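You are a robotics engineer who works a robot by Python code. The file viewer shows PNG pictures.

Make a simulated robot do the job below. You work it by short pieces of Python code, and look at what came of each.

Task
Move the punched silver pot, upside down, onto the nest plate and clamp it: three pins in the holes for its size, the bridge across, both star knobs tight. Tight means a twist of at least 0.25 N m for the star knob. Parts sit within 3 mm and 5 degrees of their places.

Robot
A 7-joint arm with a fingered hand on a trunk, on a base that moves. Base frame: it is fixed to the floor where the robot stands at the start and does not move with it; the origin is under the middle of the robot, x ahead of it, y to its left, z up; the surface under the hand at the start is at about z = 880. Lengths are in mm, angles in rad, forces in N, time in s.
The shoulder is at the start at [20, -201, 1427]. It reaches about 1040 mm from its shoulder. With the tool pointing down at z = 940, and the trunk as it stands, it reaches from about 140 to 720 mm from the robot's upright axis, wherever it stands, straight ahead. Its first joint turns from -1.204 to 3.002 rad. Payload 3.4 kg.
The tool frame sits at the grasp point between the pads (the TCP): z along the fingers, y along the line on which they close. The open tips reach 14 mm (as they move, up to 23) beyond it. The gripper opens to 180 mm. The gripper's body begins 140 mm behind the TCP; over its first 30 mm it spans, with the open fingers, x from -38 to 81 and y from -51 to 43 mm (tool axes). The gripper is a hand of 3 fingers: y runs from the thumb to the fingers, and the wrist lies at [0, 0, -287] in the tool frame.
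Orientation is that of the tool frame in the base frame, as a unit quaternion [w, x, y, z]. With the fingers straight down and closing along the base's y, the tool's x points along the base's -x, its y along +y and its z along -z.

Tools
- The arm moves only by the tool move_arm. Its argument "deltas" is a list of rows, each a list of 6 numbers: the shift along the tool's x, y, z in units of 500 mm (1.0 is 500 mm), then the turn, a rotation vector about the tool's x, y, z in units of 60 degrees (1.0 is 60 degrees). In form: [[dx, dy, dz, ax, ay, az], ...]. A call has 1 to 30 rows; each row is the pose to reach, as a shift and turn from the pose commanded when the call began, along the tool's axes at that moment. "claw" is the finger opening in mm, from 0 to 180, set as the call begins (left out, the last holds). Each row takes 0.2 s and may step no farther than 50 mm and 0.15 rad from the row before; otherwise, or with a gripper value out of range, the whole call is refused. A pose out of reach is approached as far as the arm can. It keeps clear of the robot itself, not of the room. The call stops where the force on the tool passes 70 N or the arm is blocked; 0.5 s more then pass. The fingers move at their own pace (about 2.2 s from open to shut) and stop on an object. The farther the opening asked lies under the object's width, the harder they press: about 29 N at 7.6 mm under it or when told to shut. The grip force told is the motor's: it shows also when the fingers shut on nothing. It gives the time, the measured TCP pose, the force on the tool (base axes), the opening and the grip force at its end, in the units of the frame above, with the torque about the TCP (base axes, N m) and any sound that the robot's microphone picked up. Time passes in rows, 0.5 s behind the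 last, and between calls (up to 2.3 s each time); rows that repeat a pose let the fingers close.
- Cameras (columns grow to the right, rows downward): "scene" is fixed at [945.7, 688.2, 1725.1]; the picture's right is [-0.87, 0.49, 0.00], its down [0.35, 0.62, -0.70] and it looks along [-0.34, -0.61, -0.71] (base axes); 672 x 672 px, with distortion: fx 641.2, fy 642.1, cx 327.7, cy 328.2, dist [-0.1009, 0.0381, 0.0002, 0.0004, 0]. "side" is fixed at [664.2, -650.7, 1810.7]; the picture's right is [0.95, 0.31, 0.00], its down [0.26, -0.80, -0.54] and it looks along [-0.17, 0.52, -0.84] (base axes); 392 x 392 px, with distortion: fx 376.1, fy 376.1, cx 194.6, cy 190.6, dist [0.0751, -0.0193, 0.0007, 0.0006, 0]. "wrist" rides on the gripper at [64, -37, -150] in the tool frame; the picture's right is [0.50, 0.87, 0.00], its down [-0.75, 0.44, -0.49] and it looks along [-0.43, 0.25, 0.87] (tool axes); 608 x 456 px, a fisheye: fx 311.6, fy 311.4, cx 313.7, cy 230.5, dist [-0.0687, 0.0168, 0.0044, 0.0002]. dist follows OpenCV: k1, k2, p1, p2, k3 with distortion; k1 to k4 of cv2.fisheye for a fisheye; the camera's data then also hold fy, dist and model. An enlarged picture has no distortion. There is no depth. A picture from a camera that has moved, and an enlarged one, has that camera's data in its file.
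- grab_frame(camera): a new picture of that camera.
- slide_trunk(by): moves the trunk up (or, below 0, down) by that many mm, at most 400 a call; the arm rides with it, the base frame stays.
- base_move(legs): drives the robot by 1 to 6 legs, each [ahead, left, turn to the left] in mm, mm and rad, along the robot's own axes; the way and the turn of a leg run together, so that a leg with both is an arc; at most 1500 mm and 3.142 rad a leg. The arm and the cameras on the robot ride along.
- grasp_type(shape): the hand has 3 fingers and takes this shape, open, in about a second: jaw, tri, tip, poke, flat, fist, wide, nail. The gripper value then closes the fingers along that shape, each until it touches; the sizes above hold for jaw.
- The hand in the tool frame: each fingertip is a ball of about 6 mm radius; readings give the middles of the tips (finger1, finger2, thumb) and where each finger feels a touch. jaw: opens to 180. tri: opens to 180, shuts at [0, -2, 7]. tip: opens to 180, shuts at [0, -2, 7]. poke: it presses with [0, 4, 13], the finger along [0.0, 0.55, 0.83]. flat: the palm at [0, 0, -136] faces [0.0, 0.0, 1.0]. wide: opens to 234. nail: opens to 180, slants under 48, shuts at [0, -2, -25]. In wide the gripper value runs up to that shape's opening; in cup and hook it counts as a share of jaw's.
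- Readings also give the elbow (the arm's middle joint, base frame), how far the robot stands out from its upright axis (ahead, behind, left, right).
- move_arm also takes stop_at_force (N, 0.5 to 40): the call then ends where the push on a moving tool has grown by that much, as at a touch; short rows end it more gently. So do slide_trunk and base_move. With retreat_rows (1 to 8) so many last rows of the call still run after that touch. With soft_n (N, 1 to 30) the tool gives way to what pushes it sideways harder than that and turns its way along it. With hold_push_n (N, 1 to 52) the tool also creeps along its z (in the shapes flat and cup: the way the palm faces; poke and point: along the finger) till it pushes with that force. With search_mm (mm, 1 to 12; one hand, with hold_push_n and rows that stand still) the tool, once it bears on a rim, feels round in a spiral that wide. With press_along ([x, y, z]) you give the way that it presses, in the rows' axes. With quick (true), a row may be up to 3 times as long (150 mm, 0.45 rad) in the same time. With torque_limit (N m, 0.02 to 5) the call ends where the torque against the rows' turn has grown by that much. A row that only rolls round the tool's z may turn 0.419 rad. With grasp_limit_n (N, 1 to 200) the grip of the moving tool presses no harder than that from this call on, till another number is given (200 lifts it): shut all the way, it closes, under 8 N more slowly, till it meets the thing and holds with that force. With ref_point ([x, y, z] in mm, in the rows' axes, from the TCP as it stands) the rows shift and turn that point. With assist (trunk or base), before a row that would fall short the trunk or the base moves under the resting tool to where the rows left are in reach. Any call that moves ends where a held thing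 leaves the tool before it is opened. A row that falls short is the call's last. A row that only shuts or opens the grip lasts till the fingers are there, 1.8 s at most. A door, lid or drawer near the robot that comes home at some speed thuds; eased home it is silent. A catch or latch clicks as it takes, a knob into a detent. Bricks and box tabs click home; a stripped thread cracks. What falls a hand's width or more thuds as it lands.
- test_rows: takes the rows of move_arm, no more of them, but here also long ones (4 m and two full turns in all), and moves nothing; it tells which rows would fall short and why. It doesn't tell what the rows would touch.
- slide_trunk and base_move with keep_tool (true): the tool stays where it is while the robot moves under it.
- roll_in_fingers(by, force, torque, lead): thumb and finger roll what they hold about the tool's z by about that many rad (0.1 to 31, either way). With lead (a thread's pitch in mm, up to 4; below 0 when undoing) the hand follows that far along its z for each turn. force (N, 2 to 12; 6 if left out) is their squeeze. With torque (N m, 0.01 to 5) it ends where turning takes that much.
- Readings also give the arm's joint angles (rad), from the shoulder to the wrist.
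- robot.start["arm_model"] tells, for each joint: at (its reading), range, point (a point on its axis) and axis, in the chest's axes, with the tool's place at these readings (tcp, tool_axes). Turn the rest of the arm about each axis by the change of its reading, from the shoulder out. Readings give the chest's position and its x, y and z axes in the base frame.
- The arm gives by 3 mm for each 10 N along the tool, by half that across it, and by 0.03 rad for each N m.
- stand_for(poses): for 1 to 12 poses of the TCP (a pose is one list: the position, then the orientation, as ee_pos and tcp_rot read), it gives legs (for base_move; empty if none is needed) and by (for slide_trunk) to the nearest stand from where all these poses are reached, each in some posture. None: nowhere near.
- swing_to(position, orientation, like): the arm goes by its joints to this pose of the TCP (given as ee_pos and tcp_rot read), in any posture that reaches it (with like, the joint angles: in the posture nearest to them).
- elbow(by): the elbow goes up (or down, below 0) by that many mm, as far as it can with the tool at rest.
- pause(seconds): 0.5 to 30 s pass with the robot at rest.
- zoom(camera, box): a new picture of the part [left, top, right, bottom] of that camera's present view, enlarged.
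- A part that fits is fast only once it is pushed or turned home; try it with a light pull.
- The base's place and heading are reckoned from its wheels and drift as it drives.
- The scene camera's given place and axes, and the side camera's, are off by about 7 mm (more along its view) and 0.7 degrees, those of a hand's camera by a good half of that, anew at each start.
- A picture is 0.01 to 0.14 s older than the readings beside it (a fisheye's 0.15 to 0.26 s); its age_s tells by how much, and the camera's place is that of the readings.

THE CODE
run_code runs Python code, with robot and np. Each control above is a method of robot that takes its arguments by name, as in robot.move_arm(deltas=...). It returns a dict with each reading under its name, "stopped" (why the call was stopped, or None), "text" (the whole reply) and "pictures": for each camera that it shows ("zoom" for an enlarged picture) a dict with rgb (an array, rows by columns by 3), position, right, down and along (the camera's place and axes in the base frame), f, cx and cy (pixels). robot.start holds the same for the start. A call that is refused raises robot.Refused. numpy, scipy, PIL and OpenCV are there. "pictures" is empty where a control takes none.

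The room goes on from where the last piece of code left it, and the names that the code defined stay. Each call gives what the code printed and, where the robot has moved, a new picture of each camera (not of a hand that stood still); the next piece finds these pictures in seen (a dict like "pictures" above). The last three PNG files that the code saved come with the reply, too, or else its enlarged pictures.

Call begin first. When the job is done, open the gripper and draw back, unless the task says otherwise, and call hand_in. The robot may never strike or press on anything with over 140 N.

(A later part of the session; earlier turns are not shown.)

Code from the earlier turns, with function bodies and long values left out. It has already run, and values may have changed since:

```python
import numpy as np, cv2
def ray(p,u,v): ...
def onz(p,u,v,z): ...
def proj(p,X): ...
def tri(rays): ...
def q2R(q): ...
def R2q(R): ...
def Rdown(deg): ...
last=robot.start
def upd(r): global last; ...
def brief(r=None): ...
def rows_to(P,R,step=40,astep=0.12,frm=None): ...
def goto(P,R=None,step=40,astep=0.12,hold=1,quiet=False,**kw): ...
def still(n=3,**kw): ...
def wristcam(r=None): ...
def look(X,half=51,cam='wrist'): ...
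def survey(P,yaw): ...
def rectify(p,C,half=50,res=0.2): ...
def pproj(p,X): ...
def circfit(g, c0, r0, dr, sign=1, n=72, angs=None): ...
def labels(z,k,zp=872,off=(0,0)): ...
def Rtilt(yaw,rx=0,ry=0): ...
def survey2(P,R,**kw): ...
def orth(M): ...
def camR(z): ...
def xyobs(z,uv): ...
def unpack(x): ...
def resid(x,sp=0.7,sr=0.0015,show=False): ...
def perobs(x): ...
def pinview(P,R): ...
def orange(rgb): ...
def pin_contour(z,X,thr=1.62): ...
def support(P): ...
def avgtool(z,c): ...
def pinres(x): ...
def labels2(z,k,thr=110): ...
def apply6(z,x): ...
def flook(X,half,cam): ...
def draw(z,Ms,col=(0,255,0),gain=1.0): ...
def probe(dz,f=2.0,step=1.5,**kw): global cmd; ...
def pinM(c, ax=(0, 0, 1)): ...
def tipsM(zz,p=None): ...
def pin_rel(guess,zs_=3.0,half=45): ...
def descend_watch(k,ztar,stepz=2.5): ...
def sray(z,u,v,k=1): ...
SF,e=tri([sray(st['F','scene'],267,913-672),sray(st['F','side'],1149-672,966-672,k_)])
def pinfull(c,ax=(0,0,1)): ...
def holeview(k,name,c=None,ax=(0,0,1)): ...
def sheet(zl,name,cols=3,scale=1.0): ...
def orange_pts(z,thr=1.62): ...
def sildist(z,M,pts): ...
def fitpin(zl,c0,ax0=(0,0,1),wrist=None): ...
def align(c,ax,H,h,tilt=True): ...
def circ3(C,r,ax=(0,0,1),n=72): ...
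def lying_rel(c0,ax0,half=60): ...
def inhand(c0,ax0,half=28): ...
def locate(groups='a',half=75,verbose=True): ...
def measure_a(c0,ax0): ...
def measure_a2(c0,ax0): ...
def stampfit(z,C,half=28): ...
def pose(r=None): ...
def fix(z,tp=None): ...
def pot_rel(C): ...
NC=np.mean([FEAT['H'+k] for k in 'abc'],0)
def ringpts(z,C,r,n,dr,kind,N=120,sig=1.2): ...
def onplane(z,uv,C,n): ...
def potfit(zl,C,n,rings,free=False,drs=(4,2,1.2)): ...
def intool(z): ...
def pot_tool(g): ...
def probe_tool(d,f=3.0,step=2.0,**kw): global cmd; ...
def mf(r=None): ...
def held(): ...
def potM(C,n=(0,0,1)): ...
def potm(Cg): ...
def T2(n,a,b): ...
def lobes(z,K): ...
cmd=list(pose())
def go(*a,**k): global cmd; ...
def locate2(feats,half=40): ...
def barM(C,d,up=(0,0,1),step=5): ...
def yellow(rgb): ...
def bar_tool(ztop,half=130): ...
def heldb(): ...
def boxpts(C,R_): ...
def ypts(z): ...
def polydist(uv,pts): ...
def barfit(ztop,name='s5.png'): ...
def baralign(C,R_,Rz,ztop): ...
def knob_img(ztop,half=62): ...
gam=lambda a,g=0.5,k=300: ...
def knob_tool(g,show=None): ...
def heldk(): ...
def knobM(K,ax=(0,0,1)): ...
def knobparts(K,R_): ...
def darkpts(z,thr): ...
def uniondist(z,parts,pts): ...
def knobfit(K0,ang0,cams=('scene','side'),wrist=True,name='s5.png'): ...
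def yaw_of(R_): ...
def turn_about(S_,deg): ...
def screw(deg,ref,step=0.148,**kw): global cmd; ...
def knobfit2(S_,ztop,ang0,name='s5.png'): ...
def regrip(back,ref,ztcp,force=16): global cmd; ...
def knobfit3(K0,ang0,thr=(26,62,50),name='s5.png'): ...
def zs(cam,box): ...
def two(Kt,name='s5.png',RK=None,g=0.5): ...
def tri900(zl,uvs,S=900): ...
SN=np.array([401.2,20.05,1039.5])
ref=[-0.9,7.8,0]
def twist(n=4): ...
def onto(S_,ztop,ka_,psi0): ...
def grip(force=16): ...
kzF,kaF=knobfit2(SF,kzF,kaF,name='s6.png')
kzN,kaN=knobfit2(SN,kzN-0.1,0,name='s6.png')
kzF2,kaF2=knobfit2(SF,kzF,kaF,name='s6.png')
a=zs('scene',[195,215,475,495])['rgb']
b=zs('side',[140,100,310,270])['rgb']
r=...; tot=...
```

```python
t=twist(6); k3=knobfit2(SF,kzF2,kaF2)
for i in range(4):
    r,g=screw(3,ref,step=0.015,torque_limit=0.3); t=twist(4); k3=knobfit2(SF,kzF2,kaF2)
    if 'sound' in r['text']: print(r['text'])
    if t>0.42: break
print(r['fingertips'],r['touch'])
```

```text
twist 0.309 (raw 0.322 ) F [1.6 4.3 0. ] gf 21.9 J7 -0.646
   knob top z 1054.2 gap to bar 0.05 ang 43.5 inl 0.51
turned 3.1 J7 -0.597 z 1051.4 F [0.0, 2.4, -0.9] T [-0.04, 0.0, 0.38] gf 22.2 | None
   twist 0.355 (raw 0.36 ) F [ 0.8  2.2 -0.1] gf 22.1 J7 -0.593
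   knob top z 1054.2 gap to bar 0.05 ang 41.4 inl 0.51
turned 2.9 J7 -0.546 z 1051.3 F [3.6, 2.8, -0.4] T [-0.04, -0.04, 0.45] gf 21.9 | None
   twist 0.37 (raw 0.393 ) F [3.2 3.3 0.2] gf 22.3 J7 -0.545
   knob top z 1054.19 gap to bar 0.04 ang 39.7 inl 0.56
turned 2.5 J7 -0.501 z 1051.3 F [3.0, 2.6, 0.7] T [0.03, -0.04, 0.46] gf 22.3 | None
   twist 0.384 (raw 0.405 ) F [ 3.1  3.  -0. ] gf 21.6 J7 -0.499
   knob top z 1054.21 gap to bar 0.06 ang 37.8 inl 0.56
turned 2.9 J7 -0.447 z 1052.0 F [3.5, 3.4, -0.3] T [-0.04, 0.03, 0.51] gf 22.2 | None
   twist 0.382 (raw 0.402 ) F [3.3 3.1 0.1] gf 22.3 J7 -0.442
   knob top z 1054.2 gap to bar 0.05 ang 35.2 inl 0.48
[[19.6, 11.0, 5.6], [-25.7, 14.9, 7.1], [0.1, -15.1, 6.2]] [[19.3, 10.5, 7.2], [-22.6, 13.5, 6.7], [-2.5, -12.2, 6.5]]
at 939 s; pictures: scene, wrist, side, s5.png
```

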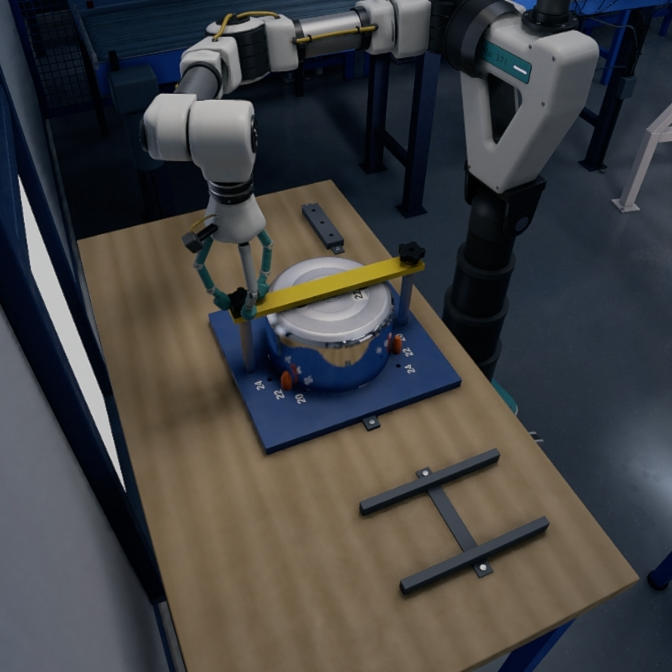

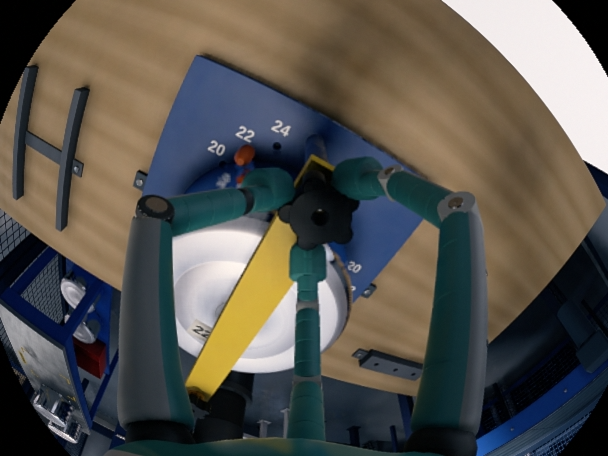

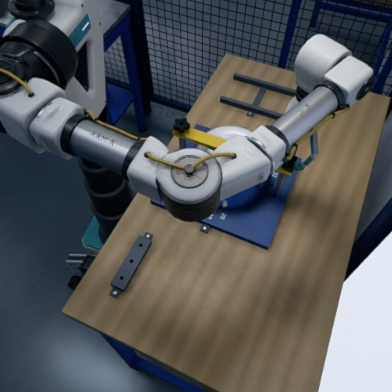

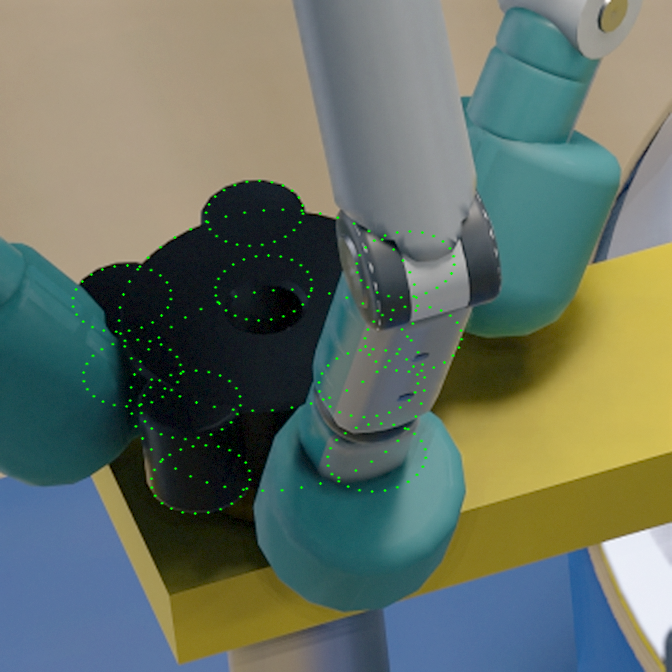

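```python
r=still(3,claw=80)
go(cmd[0]+[0,0,75],hold=1,quiet=True)
go([560,-250,1150],Rdown(170),hold=0,quiet=True)
go([440,-400,1150],Rdown(160),hold=4,claw=120)
r=upd(robot.pause(seconds=3))
knobfit2(SF,1054.2,35,name='s6.png'); knobfit2(SN,1054.3,8,name='s6.png')
out=barfit(1028.5,name='s6.png'); o=potm(NC+[0,0,126.5])
a=zs('scene',[195,215,475,495])['rgb']; b=zs('side',[140,100,310,270])['rgb']
sheet([cv2.resize(gam(a,0.7),(900,900)),cv2.resize(gam(b,0.8),(900,900))],'s7.png',cols=2)
```

```text
t 947.4 p [ 437.35 -401.9  1153.7 ] rot [ -0.16   0.97 159.83] F [0.4, 0.4, 0.1] T [0.0, 0.05, -0.01] w 120.6 gf 0.0 stop None
   err [-2.65 -1.9   3.7 ] [-0.7   0.01 -0.17]
   knob top z 1054.34 gap to bar 0.19 ang 34.5 inl 0.46
   knob top z 1054.51 gap to bar 0.36 ang 7.8 inl 0.59
bar top [ 549.25    3.28 1028.82] roll,pitch,yaw [ 0.59 -0.01 -0.1 ] holeN-stud [ -0.52  -0.61 -22.6 ] holeF-stud [ -0.28  -0.86 -22.59] inl 0.5
pot vs nest [ -0.49  -0.63 123.97] [0.23, 0.23] [18.8   0.46] [17.85  0.38]
at 950 s; pictures: scene, wrist, side, s6.png, s7.png
```

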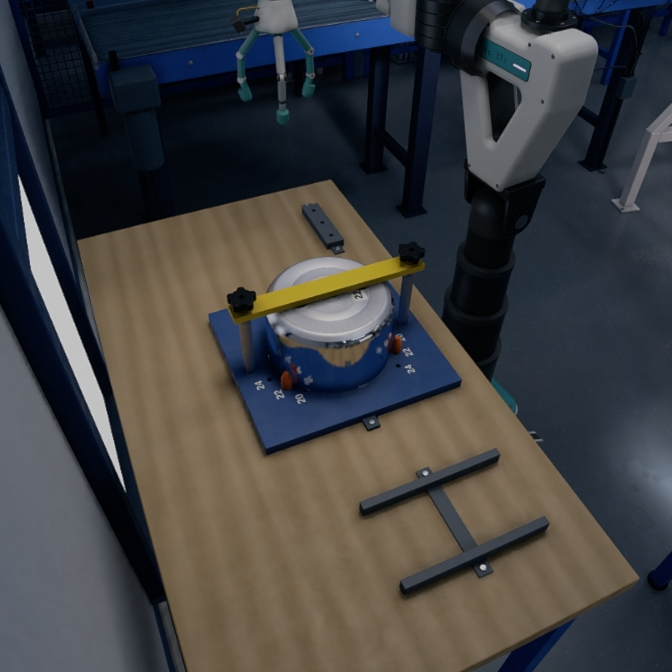

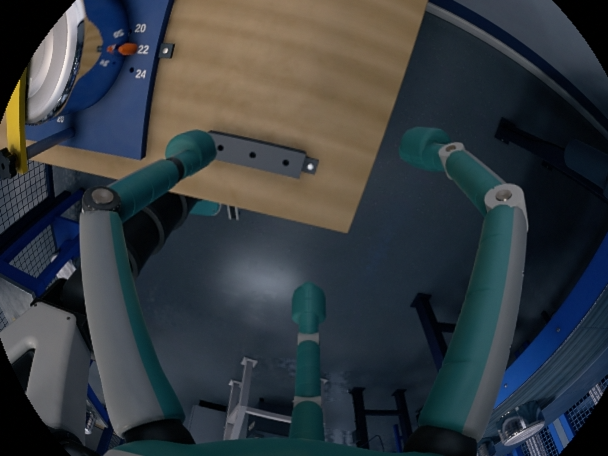

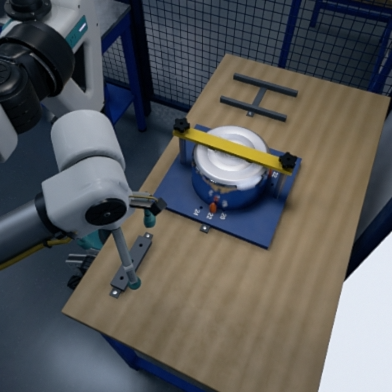

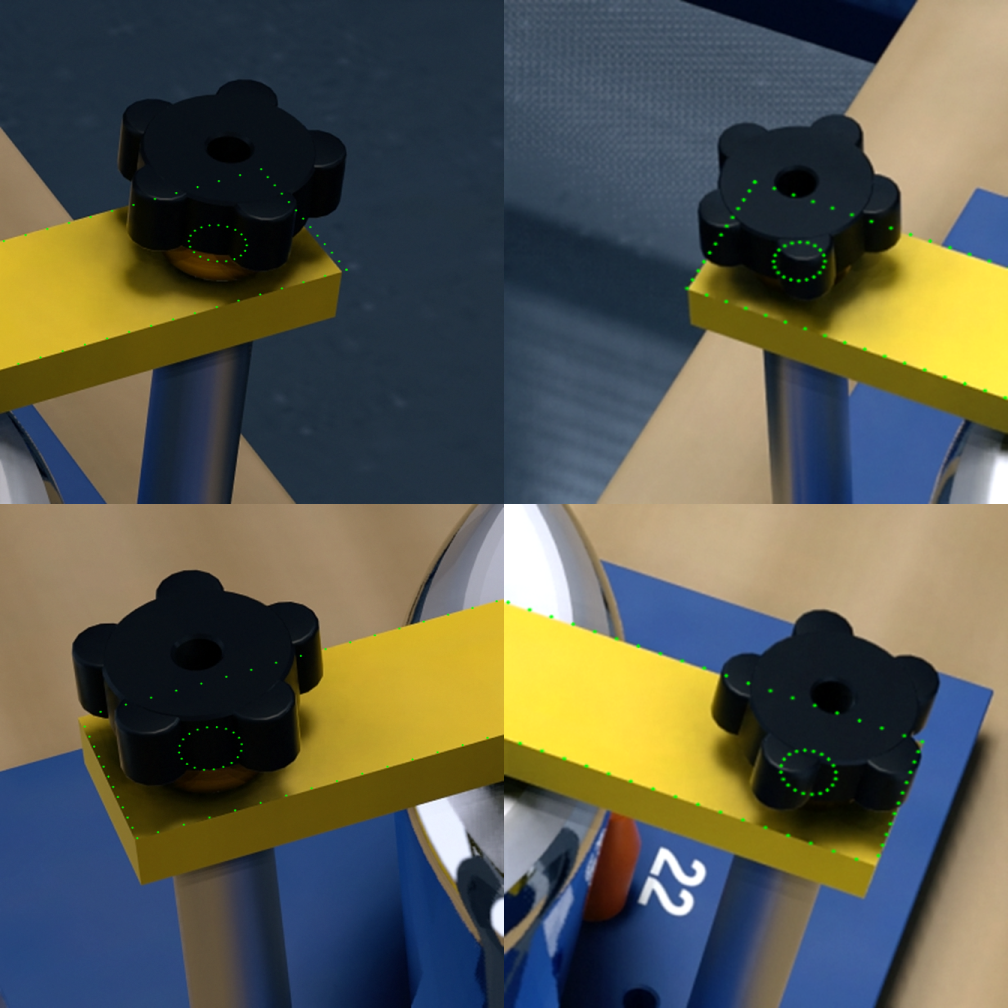

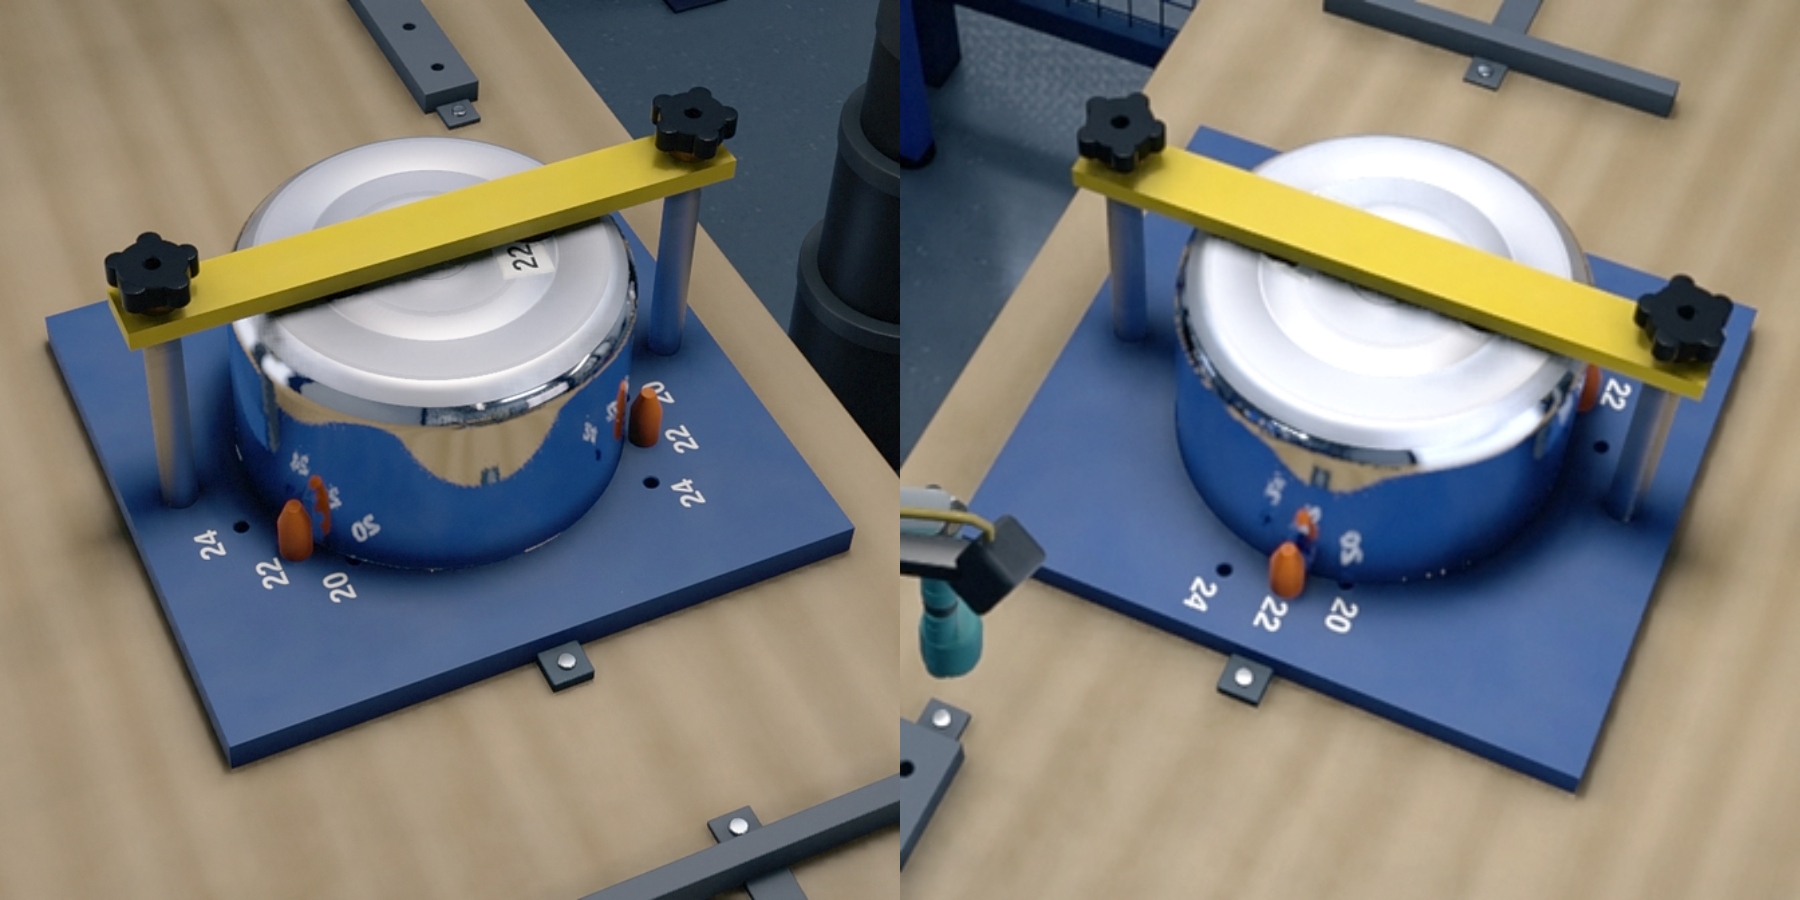

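Request:
hand_in()

```text
Handed in.
```

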